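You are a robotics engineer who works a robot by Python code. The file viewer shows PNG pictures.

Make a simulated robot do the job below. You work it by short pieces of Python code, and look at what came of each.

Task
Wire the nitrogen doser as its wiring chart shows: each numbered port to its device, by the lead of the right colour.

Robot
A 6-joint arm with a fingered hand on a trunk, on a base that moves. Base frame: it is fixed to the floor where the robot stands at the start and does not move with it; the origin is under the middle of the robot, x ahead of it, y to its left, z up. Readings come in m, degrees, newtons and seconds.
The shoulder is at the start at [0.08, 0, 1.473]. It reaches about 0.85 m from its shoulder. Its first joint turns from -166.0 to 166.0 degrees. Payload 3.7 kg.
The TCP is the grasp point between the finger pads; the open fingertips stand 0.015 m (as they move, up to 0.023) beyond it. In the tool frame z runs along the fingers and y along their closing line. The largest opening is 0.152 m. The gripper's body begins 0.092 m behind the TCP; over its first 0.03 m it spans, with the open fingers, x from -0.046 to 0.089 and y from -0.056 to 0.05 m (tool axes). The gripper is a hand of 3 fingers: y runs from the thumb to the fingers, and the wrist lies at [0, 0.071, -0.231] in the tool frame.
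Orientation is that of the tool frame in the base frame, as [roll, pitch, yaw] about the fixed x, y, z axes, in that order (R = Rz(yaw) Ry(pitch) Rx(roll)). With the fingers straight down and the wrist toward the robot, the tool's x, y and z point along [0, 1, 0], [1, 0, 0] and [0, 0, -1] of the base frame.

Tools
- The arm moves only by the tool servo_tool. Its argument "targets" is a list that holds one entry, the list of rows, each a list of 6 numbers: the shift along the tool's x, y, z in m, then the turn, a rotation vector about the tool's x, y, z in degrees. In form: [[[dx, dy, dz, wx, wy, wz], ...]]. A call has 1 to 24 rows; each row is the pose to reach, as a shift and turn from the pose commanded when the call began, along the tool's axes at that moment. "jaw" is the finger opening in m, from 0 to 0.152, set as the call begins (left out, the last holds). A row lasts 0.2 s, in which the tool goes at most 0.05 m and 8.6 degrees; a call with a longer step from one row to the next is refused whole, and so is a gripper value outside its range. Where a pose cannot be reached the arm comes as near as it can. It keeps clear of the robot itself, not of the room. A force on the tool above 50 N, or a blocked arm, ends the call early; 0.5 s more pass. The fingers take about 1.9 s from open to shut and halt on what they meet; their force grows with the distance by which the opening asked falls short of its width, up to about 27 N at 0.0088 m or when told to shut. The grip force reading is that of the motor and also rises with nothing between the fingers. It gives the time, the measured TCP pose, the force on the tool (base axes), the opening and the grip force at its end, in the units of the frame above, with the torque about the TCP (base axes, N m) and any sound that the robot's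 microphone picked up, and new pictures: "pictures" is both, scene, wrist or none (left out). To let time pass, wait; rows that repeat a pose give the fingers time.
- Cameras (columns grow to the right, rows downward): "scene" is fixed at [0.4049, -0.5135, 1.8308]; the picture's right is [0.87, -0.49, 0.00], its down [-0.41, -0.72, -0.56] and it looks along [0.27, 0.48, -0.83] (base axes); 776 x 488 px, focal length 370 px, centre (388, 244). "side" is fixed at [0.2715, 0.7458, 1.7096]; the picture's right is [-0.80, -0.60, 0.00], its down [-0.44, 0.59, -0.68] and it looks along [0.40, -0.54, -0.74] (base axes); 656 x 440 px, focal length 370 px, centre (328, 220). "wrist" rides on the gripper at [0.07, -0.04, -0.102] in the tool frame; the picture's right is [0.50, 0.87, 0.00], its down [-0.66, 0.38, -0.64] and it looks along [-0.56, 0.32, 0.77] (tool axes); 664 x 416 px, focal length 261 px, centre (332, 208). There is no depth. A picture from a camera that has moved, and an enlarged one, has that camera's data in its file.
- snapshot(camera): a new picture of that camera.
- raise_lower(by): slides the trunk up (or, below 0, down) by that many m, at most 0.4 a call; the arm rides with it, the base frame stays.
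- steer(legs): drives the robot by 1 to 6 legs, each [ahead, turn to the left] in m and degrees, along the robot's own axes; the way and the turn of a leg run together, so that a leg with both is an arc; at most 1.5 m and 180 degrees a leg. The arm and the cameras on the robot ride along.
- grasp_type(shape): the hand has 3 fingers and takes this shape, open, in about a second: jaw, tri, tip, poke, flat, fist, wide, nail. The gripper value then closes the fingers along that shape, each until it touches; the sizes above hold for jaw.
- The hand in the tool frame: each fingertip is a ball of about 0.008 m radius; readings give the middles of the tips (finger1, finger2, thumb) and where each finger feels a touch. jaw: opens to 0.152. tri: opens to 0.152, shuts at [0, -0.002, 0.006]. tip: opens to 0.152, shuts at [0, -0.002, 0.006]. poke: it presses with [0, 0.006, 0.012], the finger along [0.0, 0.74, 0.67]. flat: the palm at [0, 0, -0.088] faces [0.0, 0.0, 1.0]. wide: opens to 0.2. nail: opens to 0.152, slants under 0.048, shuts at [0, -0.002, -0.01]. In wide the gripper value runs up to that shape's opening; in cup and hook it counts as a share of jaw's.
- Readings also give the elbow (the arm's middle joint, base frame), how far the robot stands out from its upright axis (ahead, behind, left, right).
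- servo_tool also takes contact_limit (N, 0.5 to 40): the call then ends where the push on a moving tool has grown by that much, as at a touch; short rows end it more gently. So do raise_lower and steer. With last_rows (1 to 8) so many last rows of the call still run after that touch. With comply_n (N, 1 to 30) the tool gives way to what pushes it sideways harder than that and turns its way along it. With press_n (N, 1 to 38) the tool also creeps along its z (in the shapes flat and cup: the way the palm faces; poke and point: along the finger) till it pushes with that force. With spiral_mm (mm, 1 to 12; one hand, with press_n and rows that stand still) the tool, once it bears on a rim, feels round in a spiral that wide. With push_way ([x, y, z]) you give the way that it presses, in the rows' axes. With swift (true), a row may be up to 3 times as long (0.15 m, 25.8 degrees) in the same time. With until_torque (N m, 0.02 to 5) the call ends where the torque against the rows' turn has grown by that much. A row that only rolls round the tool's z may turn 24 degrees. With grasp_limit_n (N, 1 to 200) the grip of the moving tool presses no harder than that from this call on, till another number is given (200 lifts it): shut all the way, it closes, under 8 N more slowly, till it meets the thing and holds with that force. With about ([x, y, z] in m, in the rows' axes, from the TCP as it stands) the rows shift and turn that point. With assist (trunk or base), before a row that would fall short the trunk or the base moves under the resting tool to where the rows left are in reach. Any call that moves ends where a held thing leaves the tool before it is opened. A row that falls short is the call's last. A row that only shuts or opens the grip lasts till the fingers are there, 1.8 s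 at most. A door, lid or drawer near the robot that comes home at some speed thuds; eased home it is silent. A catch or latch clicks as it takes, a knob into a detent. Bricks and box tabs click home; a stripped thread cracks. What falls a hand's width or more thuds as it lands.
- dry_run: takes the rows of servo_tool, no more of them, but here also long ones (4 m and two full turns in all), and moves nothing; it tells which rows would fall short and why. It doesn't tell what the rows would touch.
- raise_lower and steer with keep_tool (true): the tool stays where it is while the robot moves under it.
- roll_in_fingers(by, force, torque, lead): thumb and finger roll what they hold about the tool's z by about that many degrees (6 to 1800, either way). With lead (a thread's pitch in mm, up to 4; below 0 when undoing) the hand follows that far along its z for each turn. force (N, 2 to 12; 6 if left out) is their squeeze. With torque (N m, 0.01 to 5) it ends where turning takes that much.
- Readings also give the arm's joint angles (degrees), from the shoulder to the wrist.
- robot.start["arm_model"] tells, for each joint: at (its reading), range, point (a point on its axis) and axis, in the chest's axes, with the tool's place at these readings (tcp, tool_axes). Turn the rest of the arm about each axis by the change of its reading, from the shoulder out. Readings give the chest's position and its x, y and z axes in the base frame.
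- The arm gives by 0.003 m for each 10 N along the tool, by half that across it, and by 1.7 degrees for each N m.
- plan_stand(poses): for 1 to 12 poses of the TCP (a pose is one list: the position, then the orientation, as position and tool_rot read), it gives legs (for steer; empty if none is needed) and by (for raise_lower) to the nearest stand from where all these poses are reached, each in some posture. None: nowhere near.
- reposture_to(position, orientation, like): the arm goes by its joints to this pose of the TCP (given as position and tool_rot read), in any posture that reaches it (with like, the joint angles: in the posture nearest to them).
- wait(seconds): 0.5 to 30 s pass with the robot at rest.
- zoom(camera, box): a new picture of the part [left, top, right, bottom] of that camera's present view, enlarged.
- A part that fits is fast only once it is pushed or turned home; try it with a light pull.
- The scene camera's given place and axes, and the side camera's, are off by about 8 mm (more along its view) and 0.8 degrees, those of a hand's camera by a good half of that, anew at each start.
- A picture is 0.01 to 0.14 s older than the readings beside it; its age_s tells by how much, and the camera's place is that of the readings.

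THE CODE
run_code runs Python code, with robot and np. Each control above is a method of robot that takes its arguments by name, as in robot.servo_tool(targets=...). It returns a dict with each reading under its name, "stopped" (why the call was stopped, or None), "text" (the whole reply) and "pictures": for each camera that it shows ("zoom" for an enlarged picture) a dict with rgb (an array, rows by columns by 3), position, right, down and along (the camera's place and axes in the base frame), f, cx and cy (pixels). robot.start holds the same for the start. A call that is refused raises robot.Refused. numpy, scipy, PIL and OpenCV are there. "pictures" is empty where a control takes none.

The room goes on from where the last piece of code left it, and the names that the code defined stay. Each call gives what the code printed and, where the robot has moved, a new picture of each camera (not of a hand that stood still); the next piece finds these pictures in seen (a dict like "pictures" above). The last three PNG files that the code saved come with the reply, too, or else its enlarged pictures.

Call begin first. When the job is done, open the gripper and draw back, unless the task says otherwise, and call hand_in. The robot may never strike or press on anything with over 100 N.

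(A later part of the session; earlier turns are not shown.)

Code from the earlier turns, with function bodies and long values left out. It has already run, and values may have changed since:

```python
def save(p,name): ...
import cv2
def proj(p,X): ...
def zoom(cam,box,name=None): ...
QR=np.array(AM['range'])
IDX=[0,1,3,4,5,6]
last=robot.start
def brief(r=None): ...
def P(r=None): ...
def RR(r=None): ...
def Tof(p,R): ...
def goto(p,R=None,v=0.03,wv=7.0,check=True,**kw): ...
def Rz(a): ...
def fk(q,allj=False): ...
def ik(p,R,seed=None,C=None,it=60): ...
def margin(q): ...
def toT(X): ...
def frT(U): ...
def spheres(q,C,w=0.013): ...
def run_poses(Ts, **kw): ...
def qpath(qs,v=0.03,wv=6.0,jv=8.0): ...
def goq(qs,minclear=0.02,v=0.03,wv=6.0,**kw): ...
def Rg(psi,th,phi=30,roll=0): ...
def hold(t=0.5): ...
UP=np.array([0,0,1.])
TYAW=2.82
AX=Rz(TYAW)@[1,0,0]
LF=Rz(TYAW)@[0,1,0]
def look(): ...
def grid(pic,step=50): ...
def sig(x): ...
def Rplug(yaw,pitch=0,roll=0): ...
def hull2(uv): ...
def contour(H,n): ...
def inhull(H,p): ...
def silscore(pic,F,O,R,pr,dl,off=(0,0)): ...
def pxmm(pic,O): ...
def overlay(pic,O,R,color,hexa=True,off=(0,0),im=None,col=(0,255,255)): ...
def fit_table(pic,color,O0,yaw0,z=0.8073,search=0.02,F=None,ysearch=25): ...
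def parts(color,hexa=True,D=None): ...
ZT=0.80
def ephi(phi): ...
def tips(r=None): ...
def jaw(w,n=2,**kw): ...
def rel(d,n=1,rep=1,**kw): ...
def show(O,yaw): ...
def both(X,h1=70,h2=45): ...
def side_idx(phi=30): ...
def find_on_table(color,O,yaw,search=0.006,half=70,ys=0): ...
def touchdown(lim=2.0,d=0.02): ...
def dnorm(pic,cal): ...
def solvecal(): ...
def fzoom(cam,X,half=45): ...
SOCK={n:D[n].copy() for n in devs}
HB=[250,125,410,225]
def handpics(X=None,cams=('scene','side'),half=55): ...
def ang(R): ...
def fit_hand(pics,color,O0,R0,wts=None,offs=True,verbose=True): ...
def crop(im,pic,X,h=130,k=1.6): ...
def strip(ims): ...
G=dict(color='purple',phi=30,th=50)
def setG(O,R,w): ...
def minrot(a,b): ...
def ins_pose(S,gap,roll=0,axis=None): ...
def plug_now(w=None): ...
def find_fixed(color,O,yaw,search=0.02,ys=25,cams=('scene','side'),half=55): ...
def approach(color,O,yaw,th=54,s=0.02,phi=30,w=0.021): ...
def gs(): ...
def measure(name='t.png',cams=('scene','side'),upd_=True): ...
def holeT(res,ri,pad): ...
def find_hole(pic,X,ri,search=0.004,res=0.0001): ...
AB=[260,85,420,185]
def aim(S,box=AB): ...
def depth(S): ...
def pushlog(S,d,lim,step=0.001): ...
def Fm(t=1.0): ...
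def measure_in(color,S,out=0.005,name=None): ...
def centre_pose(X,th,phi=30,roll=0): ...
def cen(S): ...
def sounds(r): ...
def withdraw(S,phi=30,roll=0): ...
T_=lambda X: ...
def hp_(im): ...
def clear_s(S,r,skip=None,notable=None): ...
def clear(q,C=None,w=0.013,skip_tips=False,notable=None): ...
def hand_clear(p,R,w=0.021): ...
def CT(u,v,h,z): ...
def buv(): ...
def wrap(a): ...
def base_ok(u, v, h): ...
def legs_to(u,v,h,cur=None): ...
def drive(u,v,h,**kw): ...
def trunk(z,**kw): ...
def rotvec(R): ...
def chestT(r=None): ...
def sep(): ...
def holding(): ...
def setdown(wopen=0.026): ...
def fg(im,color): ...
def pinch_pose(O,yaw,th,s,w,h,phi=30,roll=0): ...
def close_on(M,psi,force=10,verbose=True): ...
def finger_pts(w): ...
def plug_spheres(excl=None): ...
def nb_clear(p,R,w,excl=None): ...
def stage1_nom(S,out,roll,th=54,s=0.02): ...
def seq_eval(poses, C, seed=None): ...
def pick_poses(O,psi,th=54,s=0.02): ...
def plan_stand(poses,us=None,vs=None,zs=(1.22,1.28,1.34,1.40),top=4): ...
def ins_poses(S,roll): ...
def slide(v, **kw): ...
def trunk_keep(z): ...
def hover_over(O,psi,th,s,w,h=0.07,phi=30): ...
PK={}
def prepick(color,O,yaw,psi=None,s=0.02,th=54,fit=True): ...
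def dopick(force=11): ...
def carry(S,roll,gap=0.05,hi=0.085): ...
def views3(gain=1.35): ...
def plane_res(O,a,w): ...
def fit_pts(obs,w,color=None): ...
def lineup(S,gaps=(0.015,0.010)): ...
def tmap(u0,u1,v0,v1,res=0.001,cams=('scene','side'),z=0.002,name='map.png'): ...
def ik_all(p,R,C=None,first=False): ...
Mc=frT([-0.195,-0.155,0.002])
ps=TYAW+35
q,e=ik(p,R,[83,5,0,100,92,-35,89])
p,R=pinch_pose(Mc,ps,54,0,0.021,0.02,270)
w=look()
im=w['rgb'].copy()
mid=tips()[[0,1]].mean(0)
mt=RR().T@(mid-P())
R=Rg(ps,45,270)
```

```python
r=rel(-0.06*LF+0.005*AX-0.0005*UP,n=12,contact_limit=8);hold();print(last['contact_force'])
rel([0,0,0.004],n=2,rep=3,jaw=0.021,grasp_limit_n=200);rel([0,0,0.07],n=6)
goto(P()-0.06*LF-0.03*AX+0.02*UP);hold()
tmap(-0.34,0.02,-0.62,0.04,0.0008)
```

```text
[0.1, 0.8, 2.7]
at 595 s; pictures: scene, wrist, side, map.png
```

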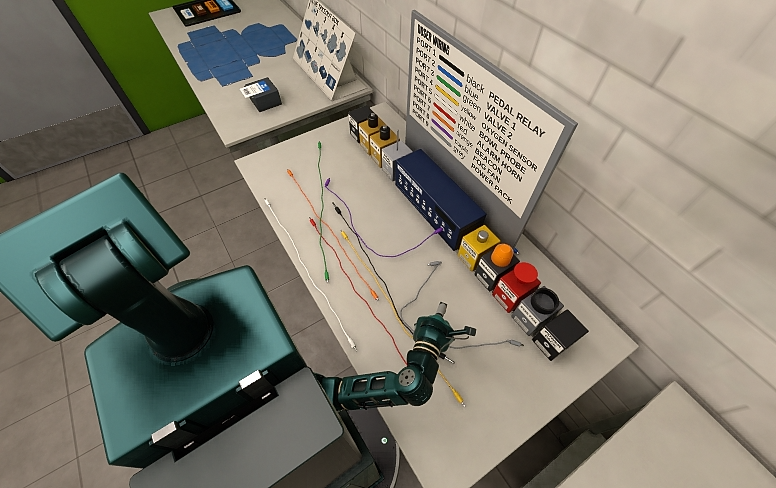

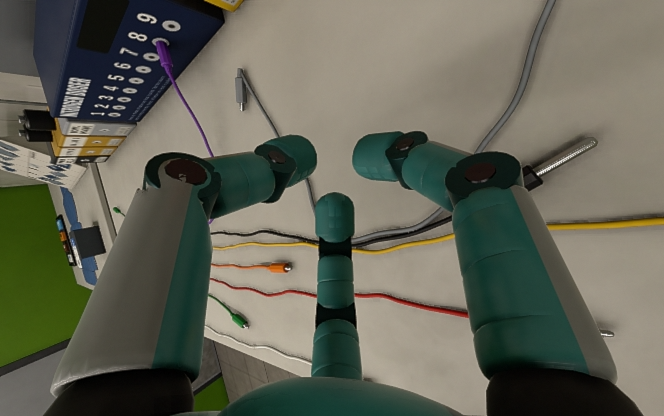

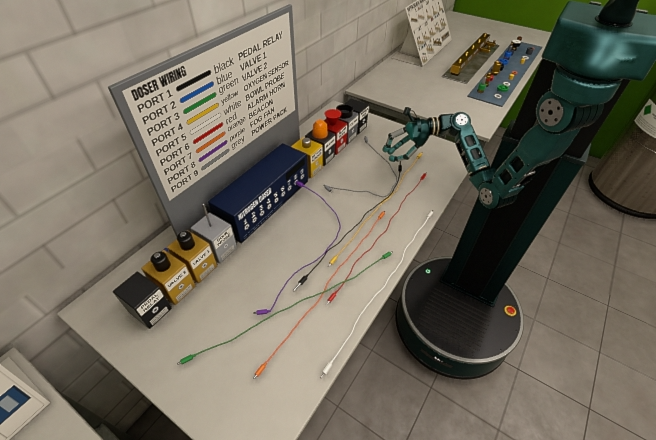

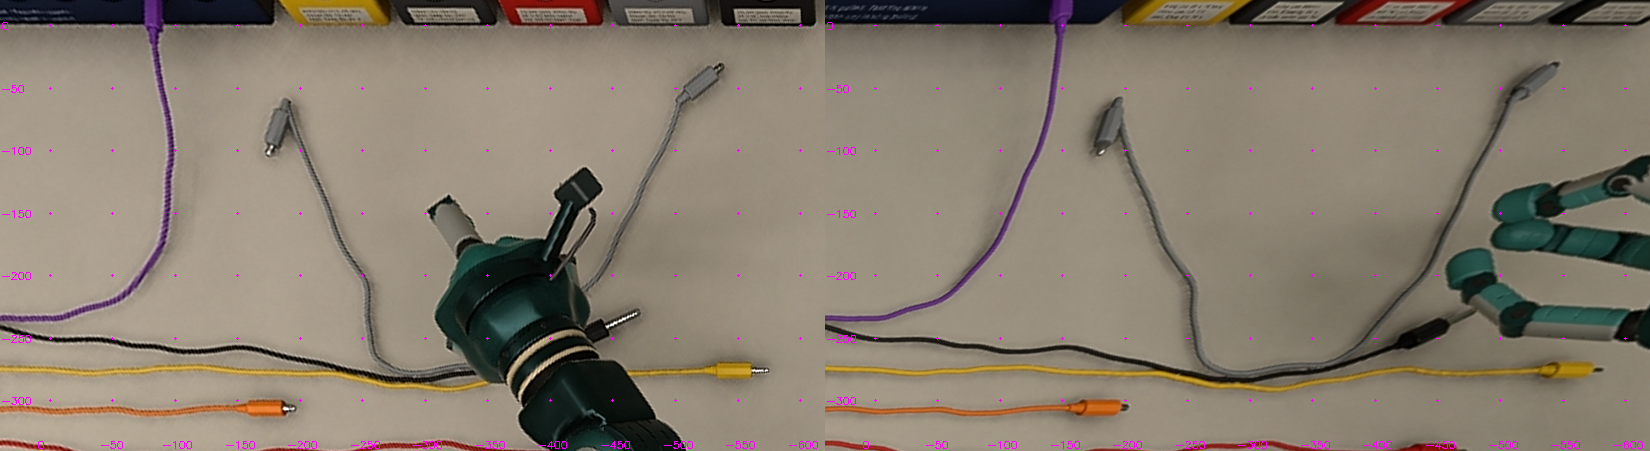

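```python
def nearest_q(p,R,prefer=None):
    ref=np.array(last['joint angles']);s=[q for q in ik_all(p,R) if margin(q)>3]
    q,e=ik(p,R,ref)
    if e<1e-4 and margin(q)>3: s.append(q)
    return min(s,key=lambda q:np.abs(q-ref)[IDX].sum()) if s else None
def lowest(q,w=0.021):
    S_,r_=spheres(q,chestT(),w);return float((S_[:,2]-r_).min()-ZT)
def travel(p,R,w=0.021,hmin=0.04):
    q=nearest_q(p,R)
    if q is None: raise RuntimeError('no ik')
    q0_=np.array(last['joint angles']);hm=min(hmin,lowest(q0_,w)-0.004,lowest(q,w)-0.004)
    for mid in ([],[[0,4,0,8,0,0,0]],[[0,8,0,14,0,0,0]],[[0,5,0,28,0,0,0]],[[0,15,0,30,0,0,0]]):
        qs=[np.clip((q0_+q)/2+np.array(m),QR[:,0],QR[:,1]) for m in mid]+[q]
        if all(lowest(x,w)>hm and clear(x,w=w)[0]>min(0.02,hm) and nb_clear(*[(chestT()@fk(x))[:3,3],(chestT()@fk(x))[:3,:3]],w)[0]>5 for x in qpath(qs)): break
    else: raise RuntimeError('no clear path')
    return goq(qs,minclear=0.005)
def drag(u,v,ps,moves):
    M=frT([u,v,0.002]);ps=ps+TYAW
    travel(*pinch_pose(M,ps,45,0,0.021,0.06,270))
    goto(*pinch_pose(M,ps,45,0,0.021,0.016,270),v=0.012);touchdown(3,0.012)
    rel([0,0,-0.003],n=2,rep=2,jaw=0.013);rel([0,0,-0.002],n=2,rep=4,jaw=0.0,grasp_limit_n=8);hold();print(last['contact_force'],tips()[:,2]-ZT)
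    for du,dv in moves:
        r=rel(du*AX+dv*LF,n=int(np.hypot(du,dv)/0.005)+1,contact_limit=8);print(r['contact_force'],r['stopped'])
    rel([0,0,0.004],n=2,rep=3,jaw=0.021,grasp_limit_n=200);rel([0,0,0.07],n=6)
drag(-0.128,-0.217,25,[(-0.03,-0.04),(-0.01,-0.05)])
goto(P()-0.06*LF-0.06*AX+0.02*UP);hold()
tmap(-0.34,0.02,-0.62,0.04,0.0008)
```

```text
[-3.1, 0.4, 6.5] [0.0111 0.0121 0.0183]
[1.2, 2.1, 4.9] None
[-0.5, 2.1, 4.7] None
at 614 s; pictures: scene, wrist, side, map.png
```

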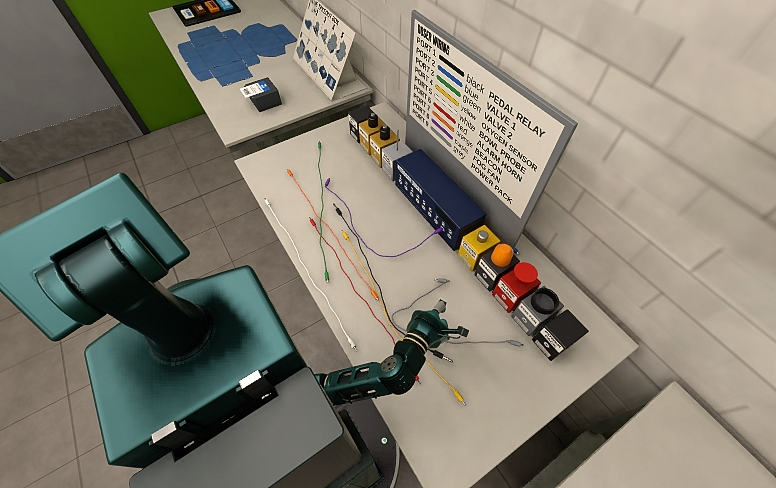

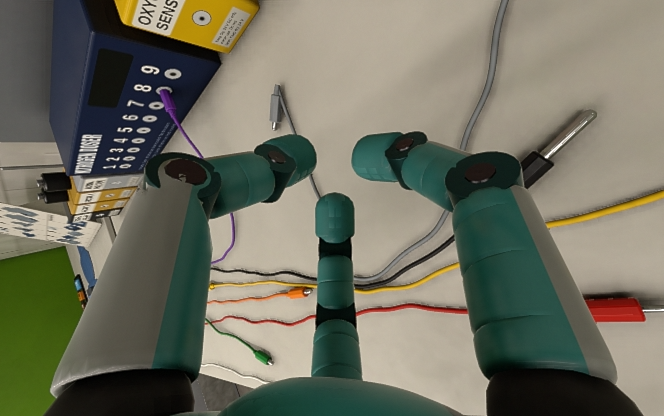

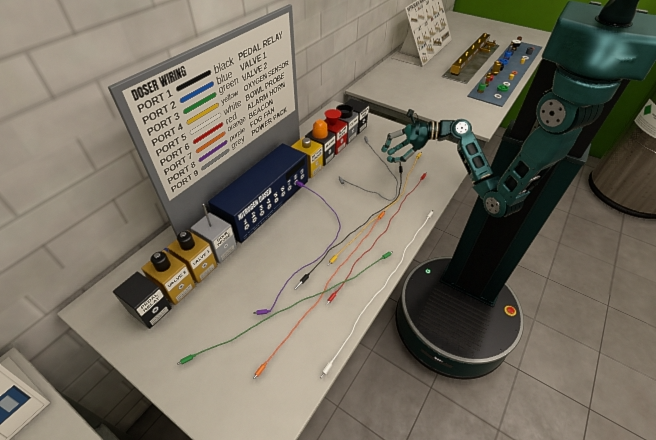

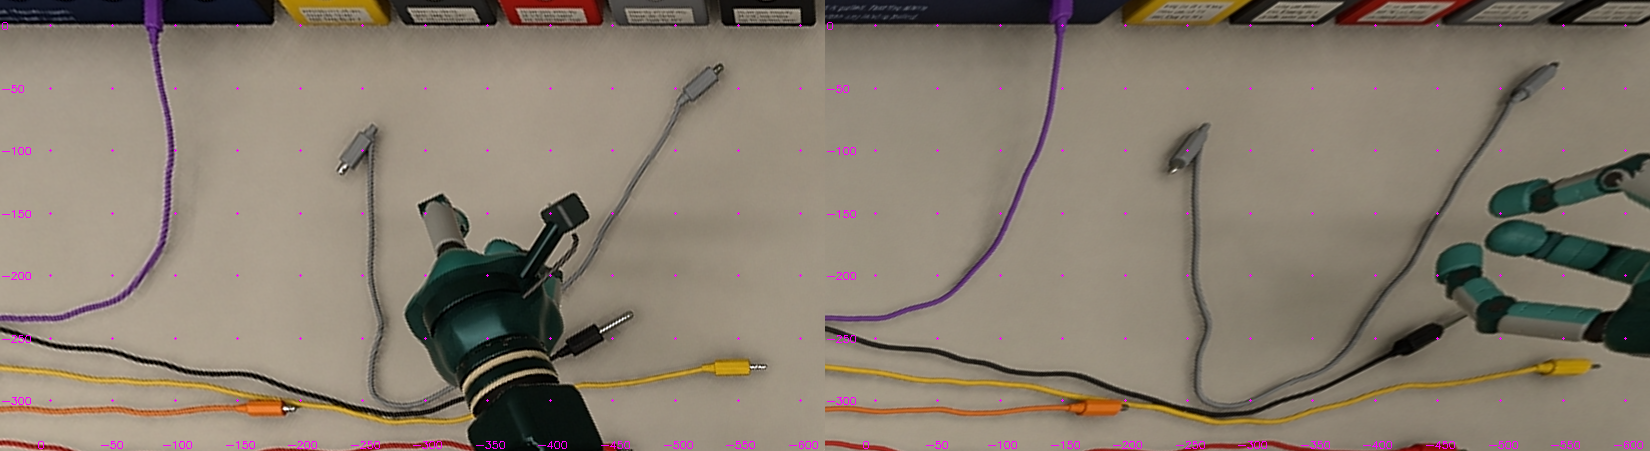

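```python
def tip_pose(X,R,idx): return X-R@np.array(last['fingertips'][idx]),R
jaw(0.07,6);hold(1)
Rp=Rg(TYAW+20,35,270,18);B_=np.array([-0.081,-0.258])
def pol(r,a,h): return frT([B_[0]+r*np.cos(np.radians(a)),B_[1]+r*np.sin(np.radians(a)),h])
travel(*tip_pose(pol(0.047,165,0.05),Rp,0),w=0.07)
goto(*tip_pose(pol(0.047,165,0.02),Rp,0));hold();print(T_(tips()))
touchdown(1.5,0.014);rel([0,0,0.001]);hold();print(T_(tips()),last.get('touch'))
h=tips()[0,2]-ZT
Ts=[Tof(*tip_pose(pol(r,a,h),Rp,0)) for r,a in zip(np.r_[np.linspace(0.046,0.036,6),np.full(14,0.036)],np.linspace(160,45,20))]
run_poses(Ts,contact_limit=5);hold();a=fzoom('side',frT([-0.08,-0.25,0]),40)
rel([0,0,0.06],n=5);hold(2)
save(strip([a['rgb'],fzoom('side',frT([-0.08,-0.25,0]),40)['rgb']]),'t.png')
```

```text
[[-126.9 -247.    21.4]
 [-151.1 -179.5   43.8]
 [ -84.6 -205.2   66.9]]
[[-127.7 -248.6    9.5]
 [-151.  -180.3   32.8]
 [ -84.4 -205.8   55.7]] [[0.0361, 0.0272, 0.0156], None, None]
at 632 s; pictures: scene, wrist, side, t.png
```

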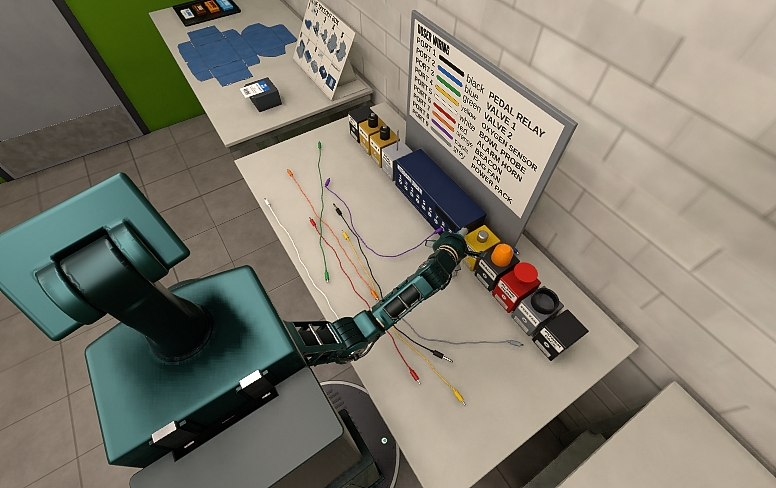

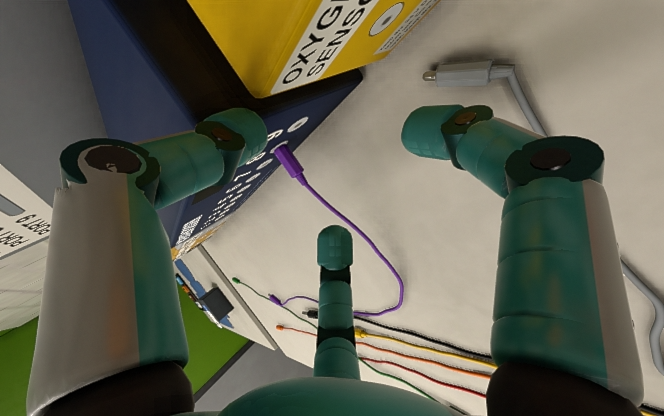

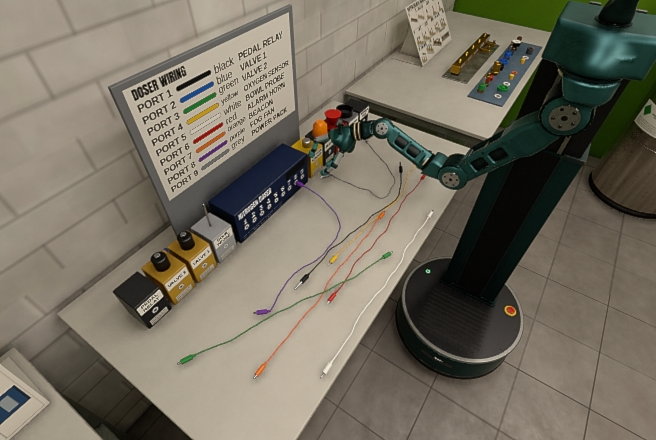

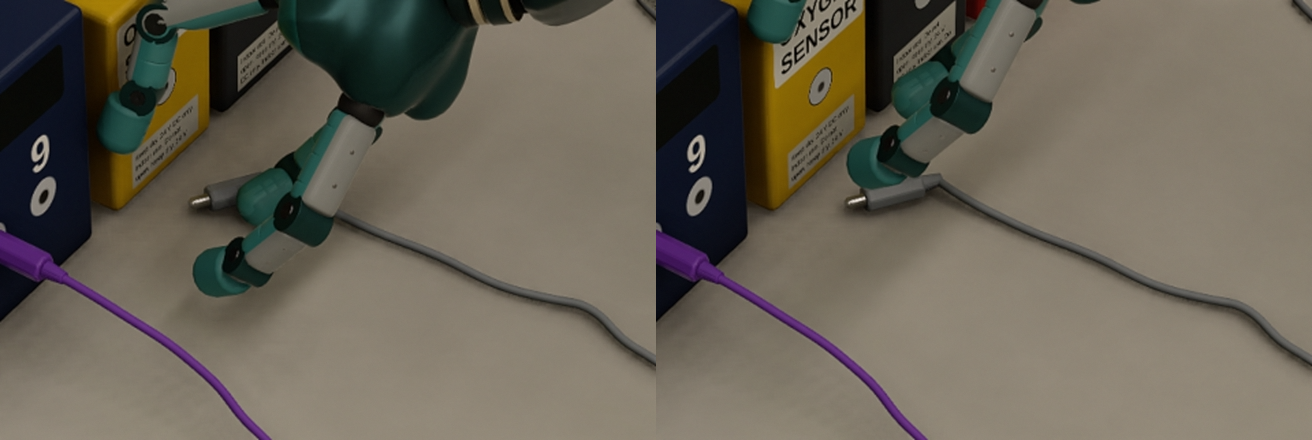

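```python
rel(-0.10*AX+0.03*UP-0.05*LF,n=8);hold()
(s,Og,yg,im),ims=find_fixed('grey',frT([-0.035,-0.235,0.006]),60,0.016,25);print(toT(Og),yg)
tmap(-0.34,0.02,-0.62,0.04,0.0008)
for d in (0,15,25,35):
    M=Og-0.019*(Rz(yg)@[1,0,0]);p,R=pinch_pose(M,yg-d,54,0,0.027,0.008,270);print(d,hand_clear(p,R,0.027),nb_clear(p,R,0.027),nearest_q(p,R))
```

```text
scene [ 0.916  -0.0863  0.806 ] 55.8 0.31
side [ 0.9114 -0.0839  0.806 ] 64.9 0.3
[-0.0285 -0.2237  0.006 ] 55.79386139833852
0 (0.0009, 'devR', 19) (100.2, -1.7, 13.7) None
15 (0.017, 'devR', 12) (103.5, -1.7, 15.2) [ 98.9076  30.0353   0.      49.0389 105.7043 -47.8519  71.3509]
25 (0.0152, 'devR', 12) (105.4, -1.7, 13.2) [ 94.8836  23.9746   0.      59.5495 107.5102 -33.3008  71.7818]
35 (0.0139, 'devR', 12) (96.2, -1.7, 11.9) [ 89.9516  20.4748   0.      65.244  116.1568 -18.6567  63.8004]
at 635 s; pictures: scene, wrist, side, map.png
```

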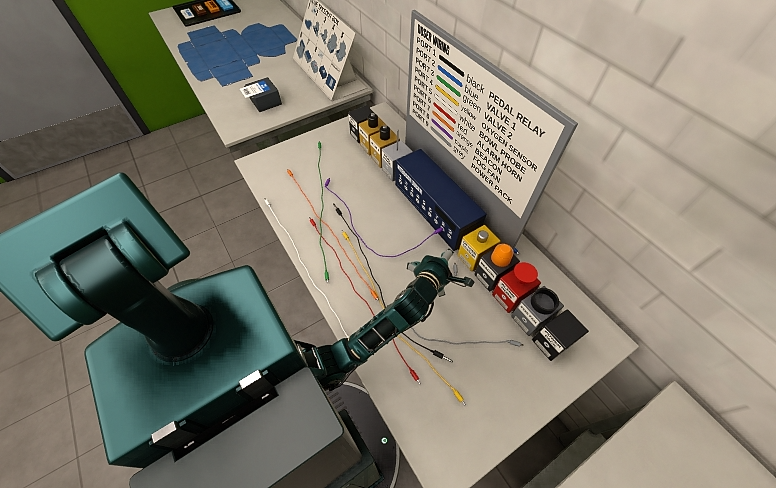

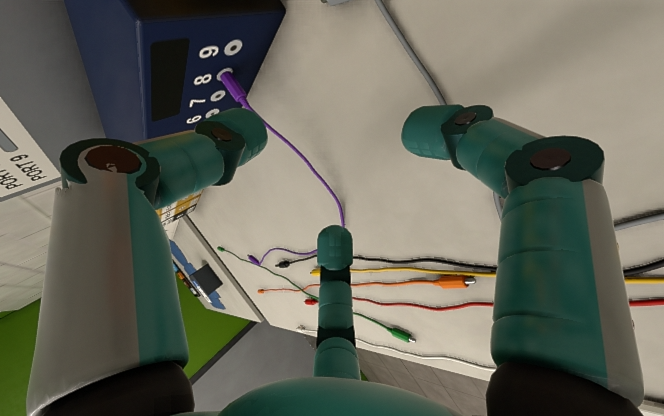

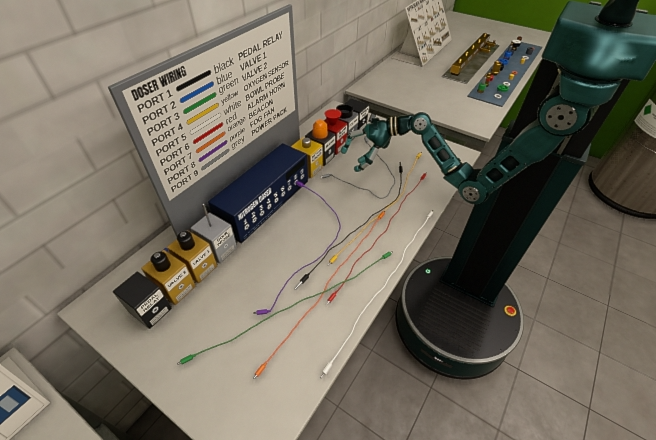

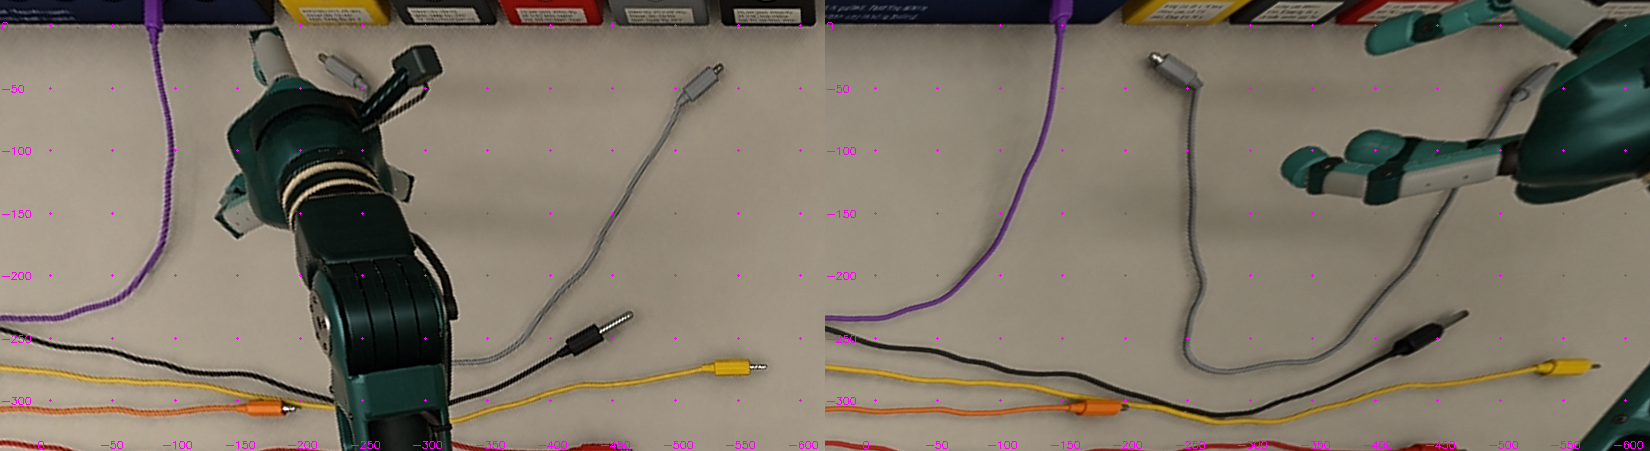

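```python
def prepick(color,O,yaw,psi=None,s=0.02,th=54,fit=True,phi=270):
    psi=yaw if psi is None else psi;w=0.021 if abs(wrap(psi-yaw))<8 else 0.027
    G.update(color=color,phi=phi,th=th);rl=3 if phi==30 else 0
    M=np.array(O)-s*(Rz(yaw)@[1,0,0])
    if abs(last['gripper_width']-w)>0.0025 or last['gripper_force']>2: jaw(w,5,grasp_limit_n=200)
    travel(*pinch_pose(M,psi,th,0,w,0.065,phi,rl),w=w)
    p,R=pinch_pose(M,psi,th,0,w,0.021,phi,rl);goto(p,R,v=0.012);hold()
    O2,y2,sc_,im=find_on_table(color,O,yaw,search=0.002);dd=(O2-O)@Rz(yaw)*1000
    print('wrist fit: moved(a,l)',np.round(dd[:2],1),'yaw',round(y2,1),'score',round(sc_,2))
    PK.update(O=O2 if fit and sc_>0.2 and np.abs(dd).max()<4 else np.array(O),yaw=yaw,psi=psi,s=s,w=w,th=th,rl=rl)
    return im
def dopick(force=11,press=(0.003,0.003),lift=0.02):
    O,yaw,psi,s,w,th,rl=[PK[k] for k in ('O','yaw','psi','s','w','th','rl')];phi=G['phi']
    M=O-s*(Rz(yaw)@[1,0,0])
    p,R=pinch_pose(M,psi,th,0,w,0.015,phi,rl);goto(p,R,v=0.015)
    touchdown(3,0.014);hold();show(M,psi)
    if w>0.023: rel([0,0,-0.0012],n=2,rep=2,jaw=0.021,grasp_limit_n=200);hold()
    rel([0,0,-press[0]],n=2,rep=2,jaw=0.017,grasp_limit_n=200);hold();show(M,psi)
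    rel([0,0,-press[1]],n=2,rep=4,jaw=0.0,grasp_limit_n=force);hold();show(M,psi)
    rel([0,0,lift],n=8);hold();gs();show(M,psi)
    w_=look();mid=tips()[side_idx(phi)].mean(0)
    setG(mid+(s-0.001)*(Rz(psi)@[1,0,0])-UP*0.002,Rplug(psi),w_)
im=prepick('grey',Og,57.5,40,s=0.020);save(im,'t.png')
```

```text
Traceback (most recent call last):
  File "code96", line 23, in <module>
    im=prepick('grey',Og,57.5,40,s=0.020);save(im,'t.png')
  File "code96", line 6, in prepick
    travel(*pinch_pose(M,psi,th,0,w,0.065,phi,rl),w=w)
    ~~~~~~^^^^^^^^^^^^^^^^^^^^^^^^^^^^^^^^^^^^^^^^^^^^
  File "code93", line 15, in travel
    else: raise RuntimeError('no clear path')
          ^^^^^^^^^^^^^^^^^^^^^^^^^^^^^^^^^^^
RuntimeError: no clear path
at 636 s; pictures: scene, wrist, side
```

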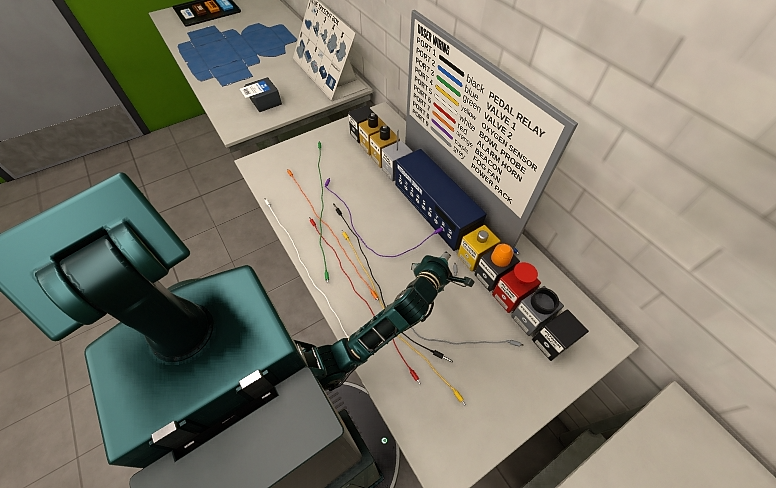

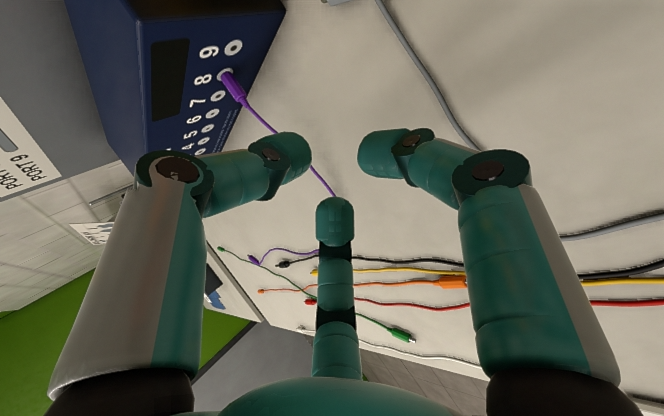

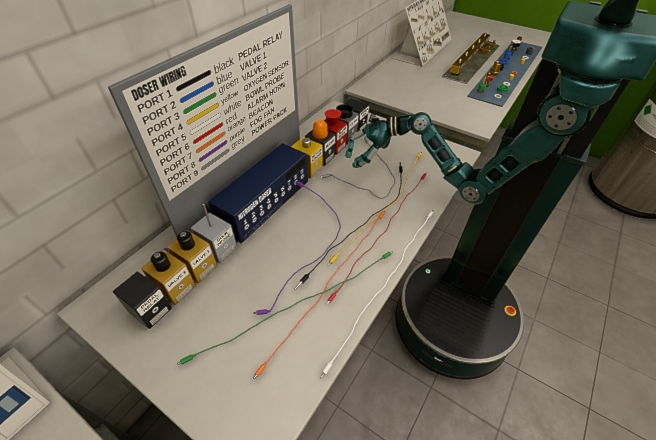

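```python
def travel(p,R,w=0.021,hmin=0.04,q=None,**kw):
    q=nearest_q(p,R) if q is None else q
    if q is None: raise RuntimeError('no ik')
    q0_=np.array(last['joint angles']);hm=min(hmin,lowest(q0_,w)-0.004,lowest(q,w)-0.004)
    cm=min(0.02,clear(q0_,w=w)[0]-0.003,clear(q,w=w)[0]-0.003)
    for mid in ([],[[0,4,0,8,0,0,0]],[[0,8,0,14,0,0,0]],[[0,-4,0,15,0,0,0]],[[0,5,0,28,0,0,0]],[[0,15,0,30,0,0,0]]):
        qs=[np.clip((q0_+q)/2+np.array(m),QR[:,0],QR[:,1]) for m in mid]+[q];Q=qpath(qs);Ts=[chestT()@fk(x) for x in Q]
        if all(lowest(x,w)>hm and clear(x,w=w)[0]>cm and nb_clear(T[:3,3],T[:3,:3],w)[0]>5 for x,T in zip(Q,Ts)): break
    else: raise RuntimeError('no clear path')
    return goq(qs,minclear=0.003,**kw)
def prepick(color,O,yaw,psi=None,s=0.02,th=54,fit=True,phi=270,q=None):
    psi=yaw if psi is None else psi;w=0.021 if abs(wrap(psi-yaw))<8 else 0.027
    G.update(color=color,phi=phi,th=th);rl=3 if phi==30 else 0
    M=np.array(O)-s*(Rz(yaw)@[1,0,0])
    if abs(last['gripper_width']-w)>0.0025 or last['gripper_force']>2: jaw(w,5,grasp_limit_n=200)
    p,R=pinch_pose(M,psi,th,0.015,w,0.065,phi,rl)
    travel(p,R,w=w,q=None if q is None else ik(p,R,q)[0])
    p,R=pinch_pose(M,psi,th,0,w,0.021,phi,rl);goto(p,R,v=0.012);hold()
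    O2,y2,sc_,im=find_on_table(color,O,yaw,search=0.002);dd=(O2-O)@Rz(yaw)*1000
    print('wrist fit: moved(a,l)',np.round(dd[:2],1),'yaw',round(y2,1),'score',round(sc_,2))
    PK.update(O=O2 if fit and sc_>0.2 and np.abs(dd).max()<4 else np.array(O),yaw=yaw,psi=psi,s=s,w=w,th=th,rl=rl)
    return im
im=prepick('grey',Og,57.5,40,s=0.020);save(im,'t.png')
```

```text
wrist fit: moved(a,l) [-0.1  1.6] yaw 57.9 score 0.19
at 641 s; pictures: scene, wrist, side, t.png
```

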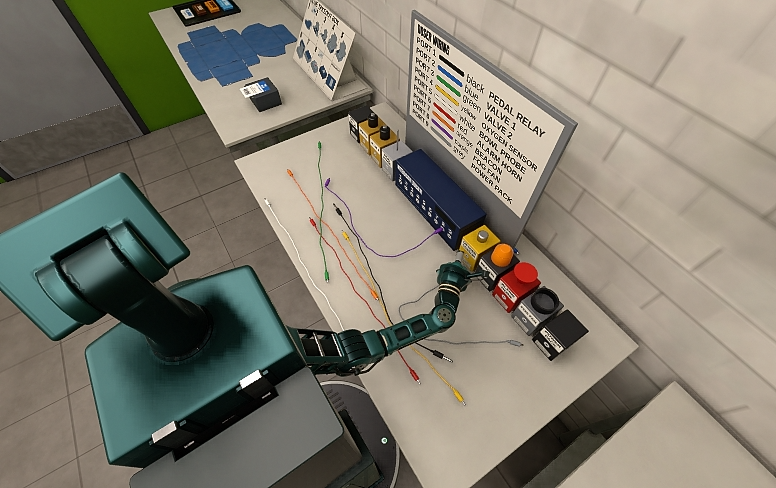

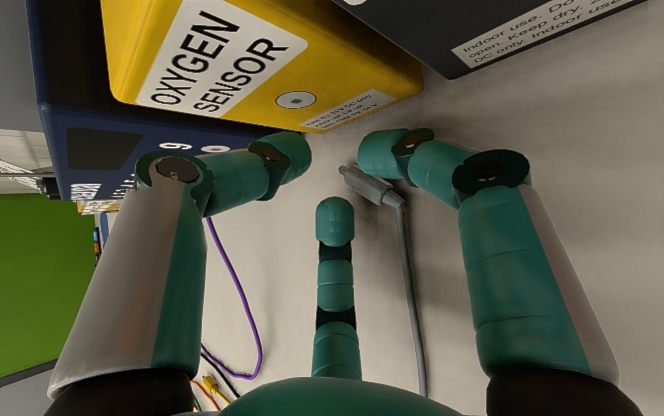

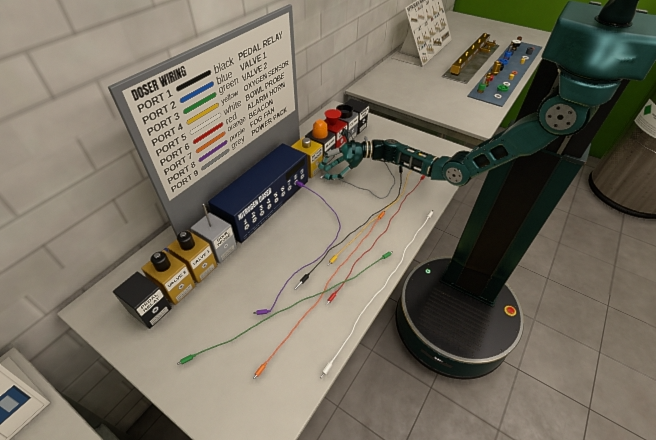

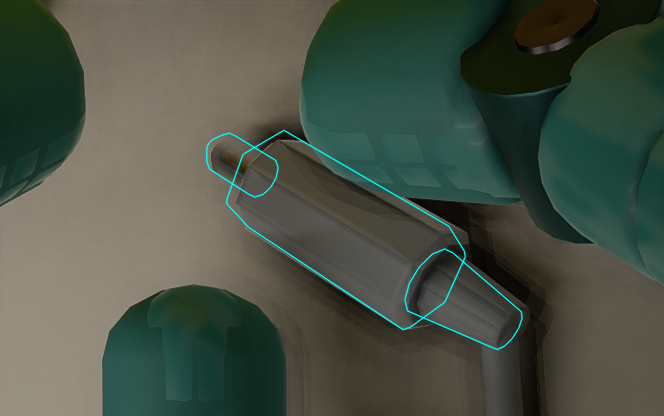

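```python
PK['O']=Og+Rz(57.5)@[-0.0008,0.0014,0]
dopick(12)
save(zoom('wrist',HB),'t.png')
```

```text
w 0.0263 gf 0.1 F [-0.2, 0.4, 0.0] touch [[0.0216, 0.0182, 0.0107], None, None]
[[0.4, -18.0, 2.9], [1.2, 18.0, 3.2], [20.1, 0.2, 29.7]]
w 0.0173 gf 0.0 F [-0.2, 0.3, 3.6] touch [[0.0166, 0.0158, 0.011], [-0.0166, 0.0148, 0.0114], None]
[[1.1, -13.2, 3.4], [1.0, 13.9, 3.5], [16.8, -0.2, 23.5]]
w 0.0067 gf 12.6 F [0.3, 0.4, 5.4] touch [[0.0054, 0.0068, 0.0061], [-0.0063, 0.0065, 0.0057], [0.0008, 0.0018, 0.0075]]
[[2.3, -12.2, 3.5], [3.0, 11.5, 4.2], [6.3, 0.0, 12.0]]
grip w 0.0064 gf 11.6 sep 23.5 touch [1, 1, 1] F [0.1, -0.1, 0.1] 
w 0.0064 gf 11.6 F [0.1, -0.1, 0.1] touch [[0.0057, 0.008, 0.0063], [-0.0066, 0.0081, 0.0065], [-0.0001, 0.0032, 0.0066]]
[[0.8, -11.4, 17.5], [2.6, 12.0, 18.9], [6.0, -0.1, 26.8]]
at 652 s; pictures: scene, wrist, side, t.png
```

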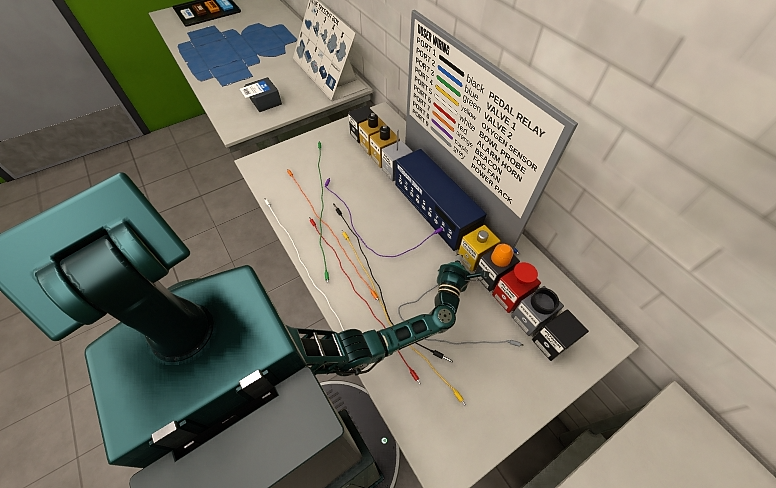

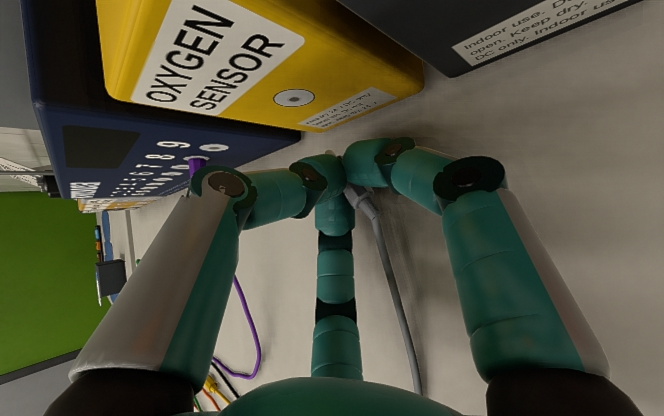

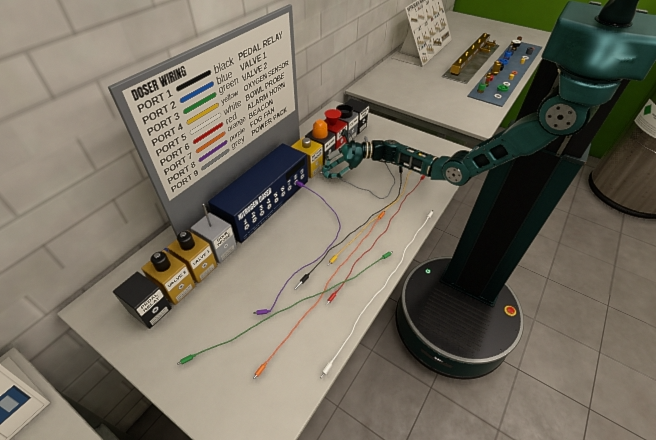

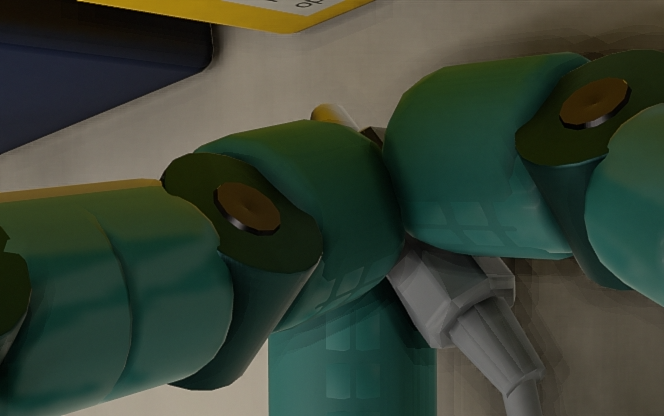

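```python
S=SOCK[9];G['roll']=35
for gap,dz in ((0.07,0.02),(0.03,0),(0,0)):
    p,R=ins_pose(S+UP*dz,gap,35);print(gap,[(np.round(q[IDX]).tolist(),clear(q,skip_tips=True),round(lowest(q),3)) for q in ik_all(p,R)])
print([np.round(q[IDX]).tolist() for q in ik_all(*centre_pose(S-AX*0.021,60,270,35))])
print(last['joint angles'])
p,R=ins_pose(S+UP*0.02,0.07,35);q=nearest_q(p,R)
for x in qpath([q])[::3]:
    T=chestT()@fk(x);print(np.round(x[IDX]),T_(T[:3,3]),np.round(ang(T[:3,:3]@G['R'])))
```

```text
0.07 [([71.0, 11.0, 90.0, -74.0, -23.0, -74.0], (0.0372, 'table', 2), 0.036), ([71.0, 11.0, 90.0, 106.0, 23.0, 106.0], (0.0372, 'table', 2), 0.036)]
0.03 [([73.0, 17.0, 76.0, -92.0, -20.0, -54.0], (0.0172, 'table', 2), 0.016), ([73.0, 17.0, 76.0, 88.0, 20.0, 126.0], (0.0172, 'table', 2), 0.016)]
0 [([74.0, 23.0, 67.0, -101.0, -19.0, -44.0], (0.0108, 'doser', 14), 0.016), ([74.0, 23.0, 67.0, 79.0, 19.0, 136.0], (0.0108, 'doser', 14), 0.016)]
[[72.0, 24.0, 59.0, -121.0, -29.0, -24.0], [72.0, 24.0, 59.0, 59.0, 29.0, 156.0]]
[98.8, 27.9, 0.0, 56.0, 101.6, -45.9, 77.6]
[ 96.  26.  59. 102. -39.  80.] [ -38.6 -227.5   34.8] [36.  0.]
[ 88.  21.  70. 103. -18.  89.] [ -43.2 -193.6   46. ] [25.  1.]
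[ 80.  16.  80. 105.   2.  98.] [ -63.8 -167.3   61.8] [14.  1.]
[ 71.  11.  90. 106.  23. 106.] [ -98.3 -151.    78.5] [ 3. -0.]
at 652 s; pictures: none, as the robot has not moved
```

```python
def carry(S,roll,gap=0.04,q=None):
    G['roll']=roll
    if P()[2]<ZT+0.055: rel(UP*(ZT+0.06-P()[2])-AX*max(0,toT(P())[0]+0.06),n=6)
    p,R=ins_pose(S+UP*0.025,gap+0.03,roll);travel(p,R,w=0.012,hmin=0.035,q=None if q is None else ik(p,R,q)[0],v=0.012,wv=3);hold();gs()
    if not holding(): return False
    p,R=ins_pose(S,gap,roll);goto(p,R,v=0.008,wv=2.5);hold();gs();return holding()
if carry(S,35): print(last['joint angles']);V=views3()
```

```text
grip w 0.0062 gf 12.0 sep 22.8 touch [1, 1, 1] F [0.2, 0.3, -0.1] 
grip w 0.0064 gf 11.5 sep 22.8 touch [1, 1, 1] F [-0.5, -0.2, -0.2] 
[73.1, 15.5, 0.0, 78.1, 90.1, 20.1, 124.0]
at 660 s; pictures: scene, wrist, side, v0.png, v1.png, v2.png
```

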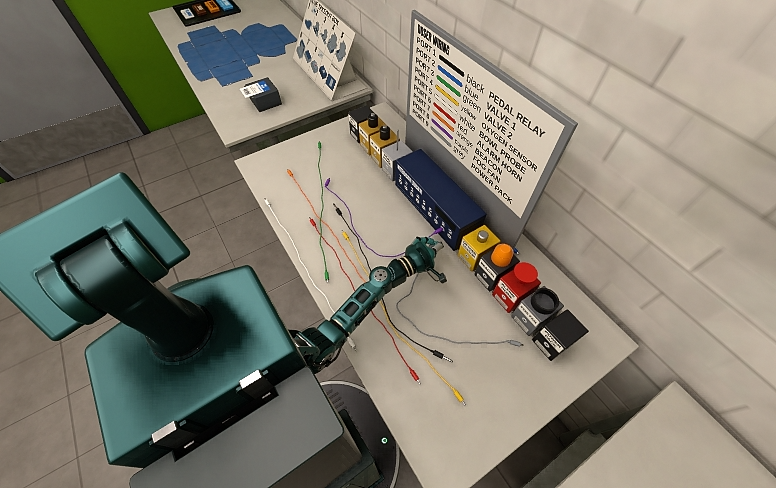

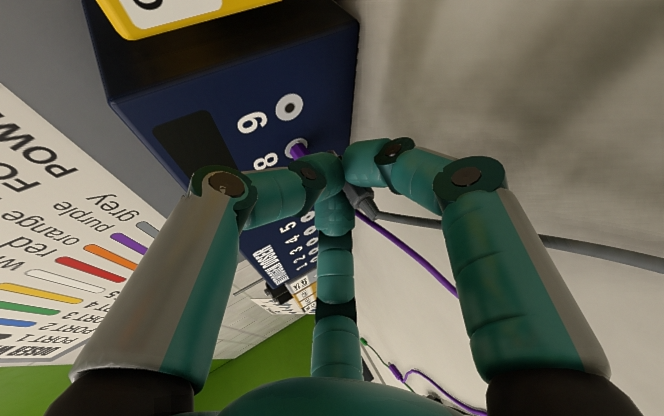

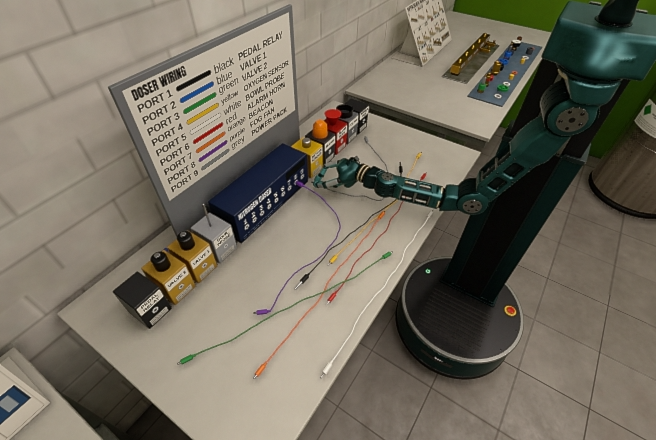

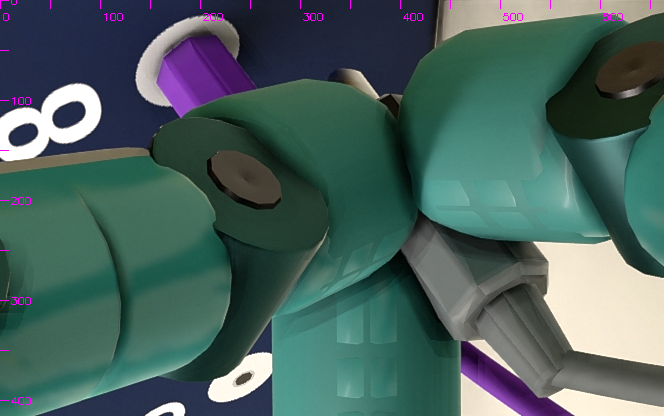

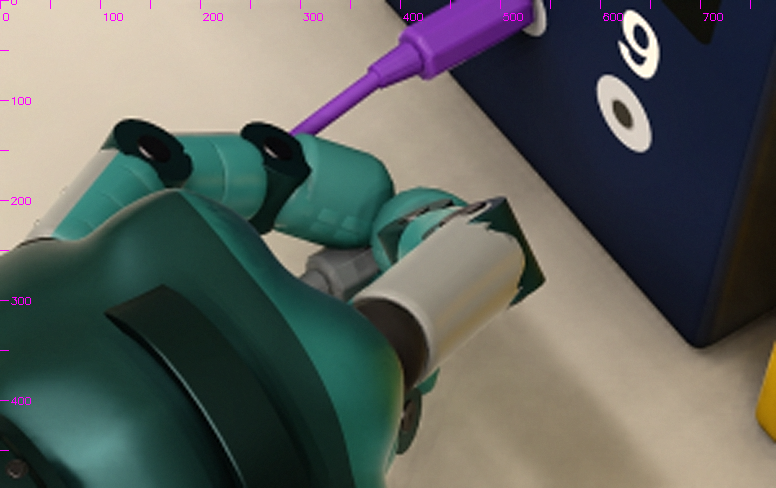

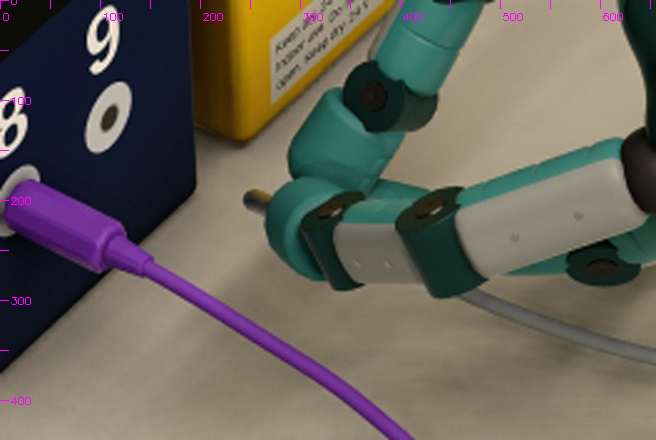

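```python
import inspect
O,R=fit_pts([(V[0],0.0095,341,78),(V[0],-0.028,505,297),(V[0],-0.039,552,371),(V[2],0.0095,246,199),(V[1],-0.028,320,274)],V[0])
print(toT(O),toT(S))
for i,v in enumerate(V): save(overlay(v,O,R,'grey'),'v%d.png'%i)
```

```text
res [-0.3 -1.  -2.1  0.3  2.2  2.1 -3.6  1.1  2.5  2.4  1.  -0.5] yaw,pitch [ 6.9 -3.5] plane [  0.7  -1.5   5.5 -18.2]
[-0.0492 -0.1416  0.046 ] [ 0.     -0.1444  0.05  ]
at 660 s; pictures: v0.png, v1.png, v2.png
```

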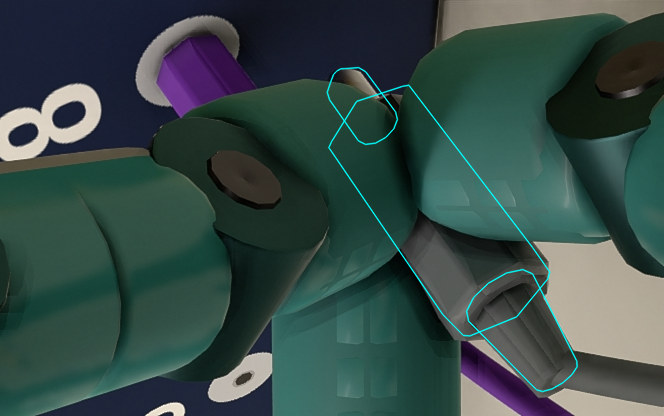

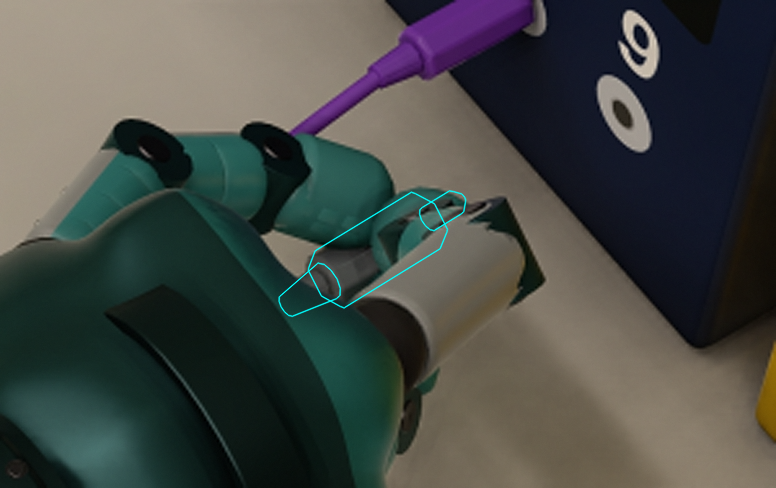

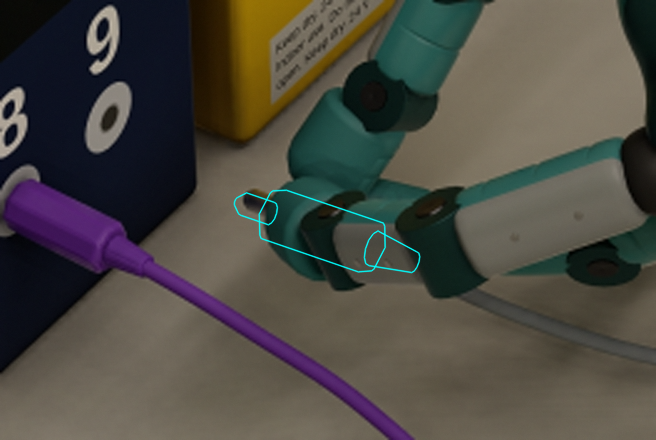

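```python
print(AB,HB)
for i,v in enumerate(V): save(grid(np.clip(v['rgb'].astype(float)*1.5,0,255).astype(np.uint8)),'v%d.png'%i)
print((tips()-O)@R*1000, last['touch'])
```

```text
[260, 85, 420, 185] [250, 125, 410, 225]
[[-18.1814 -10.6774   5.5436]
 [-17.5764  12.1159   5.108 ]
 [-14.4983  -0.1519  13.1403]] [[0.0057, 0.0079, 0.0059], [-0.0059, 0.0081, 0.0052], [-0.0004, 0.0028, 0.0063]]
at 660 s; pictures: v0.png, v1.png, v2.png
```

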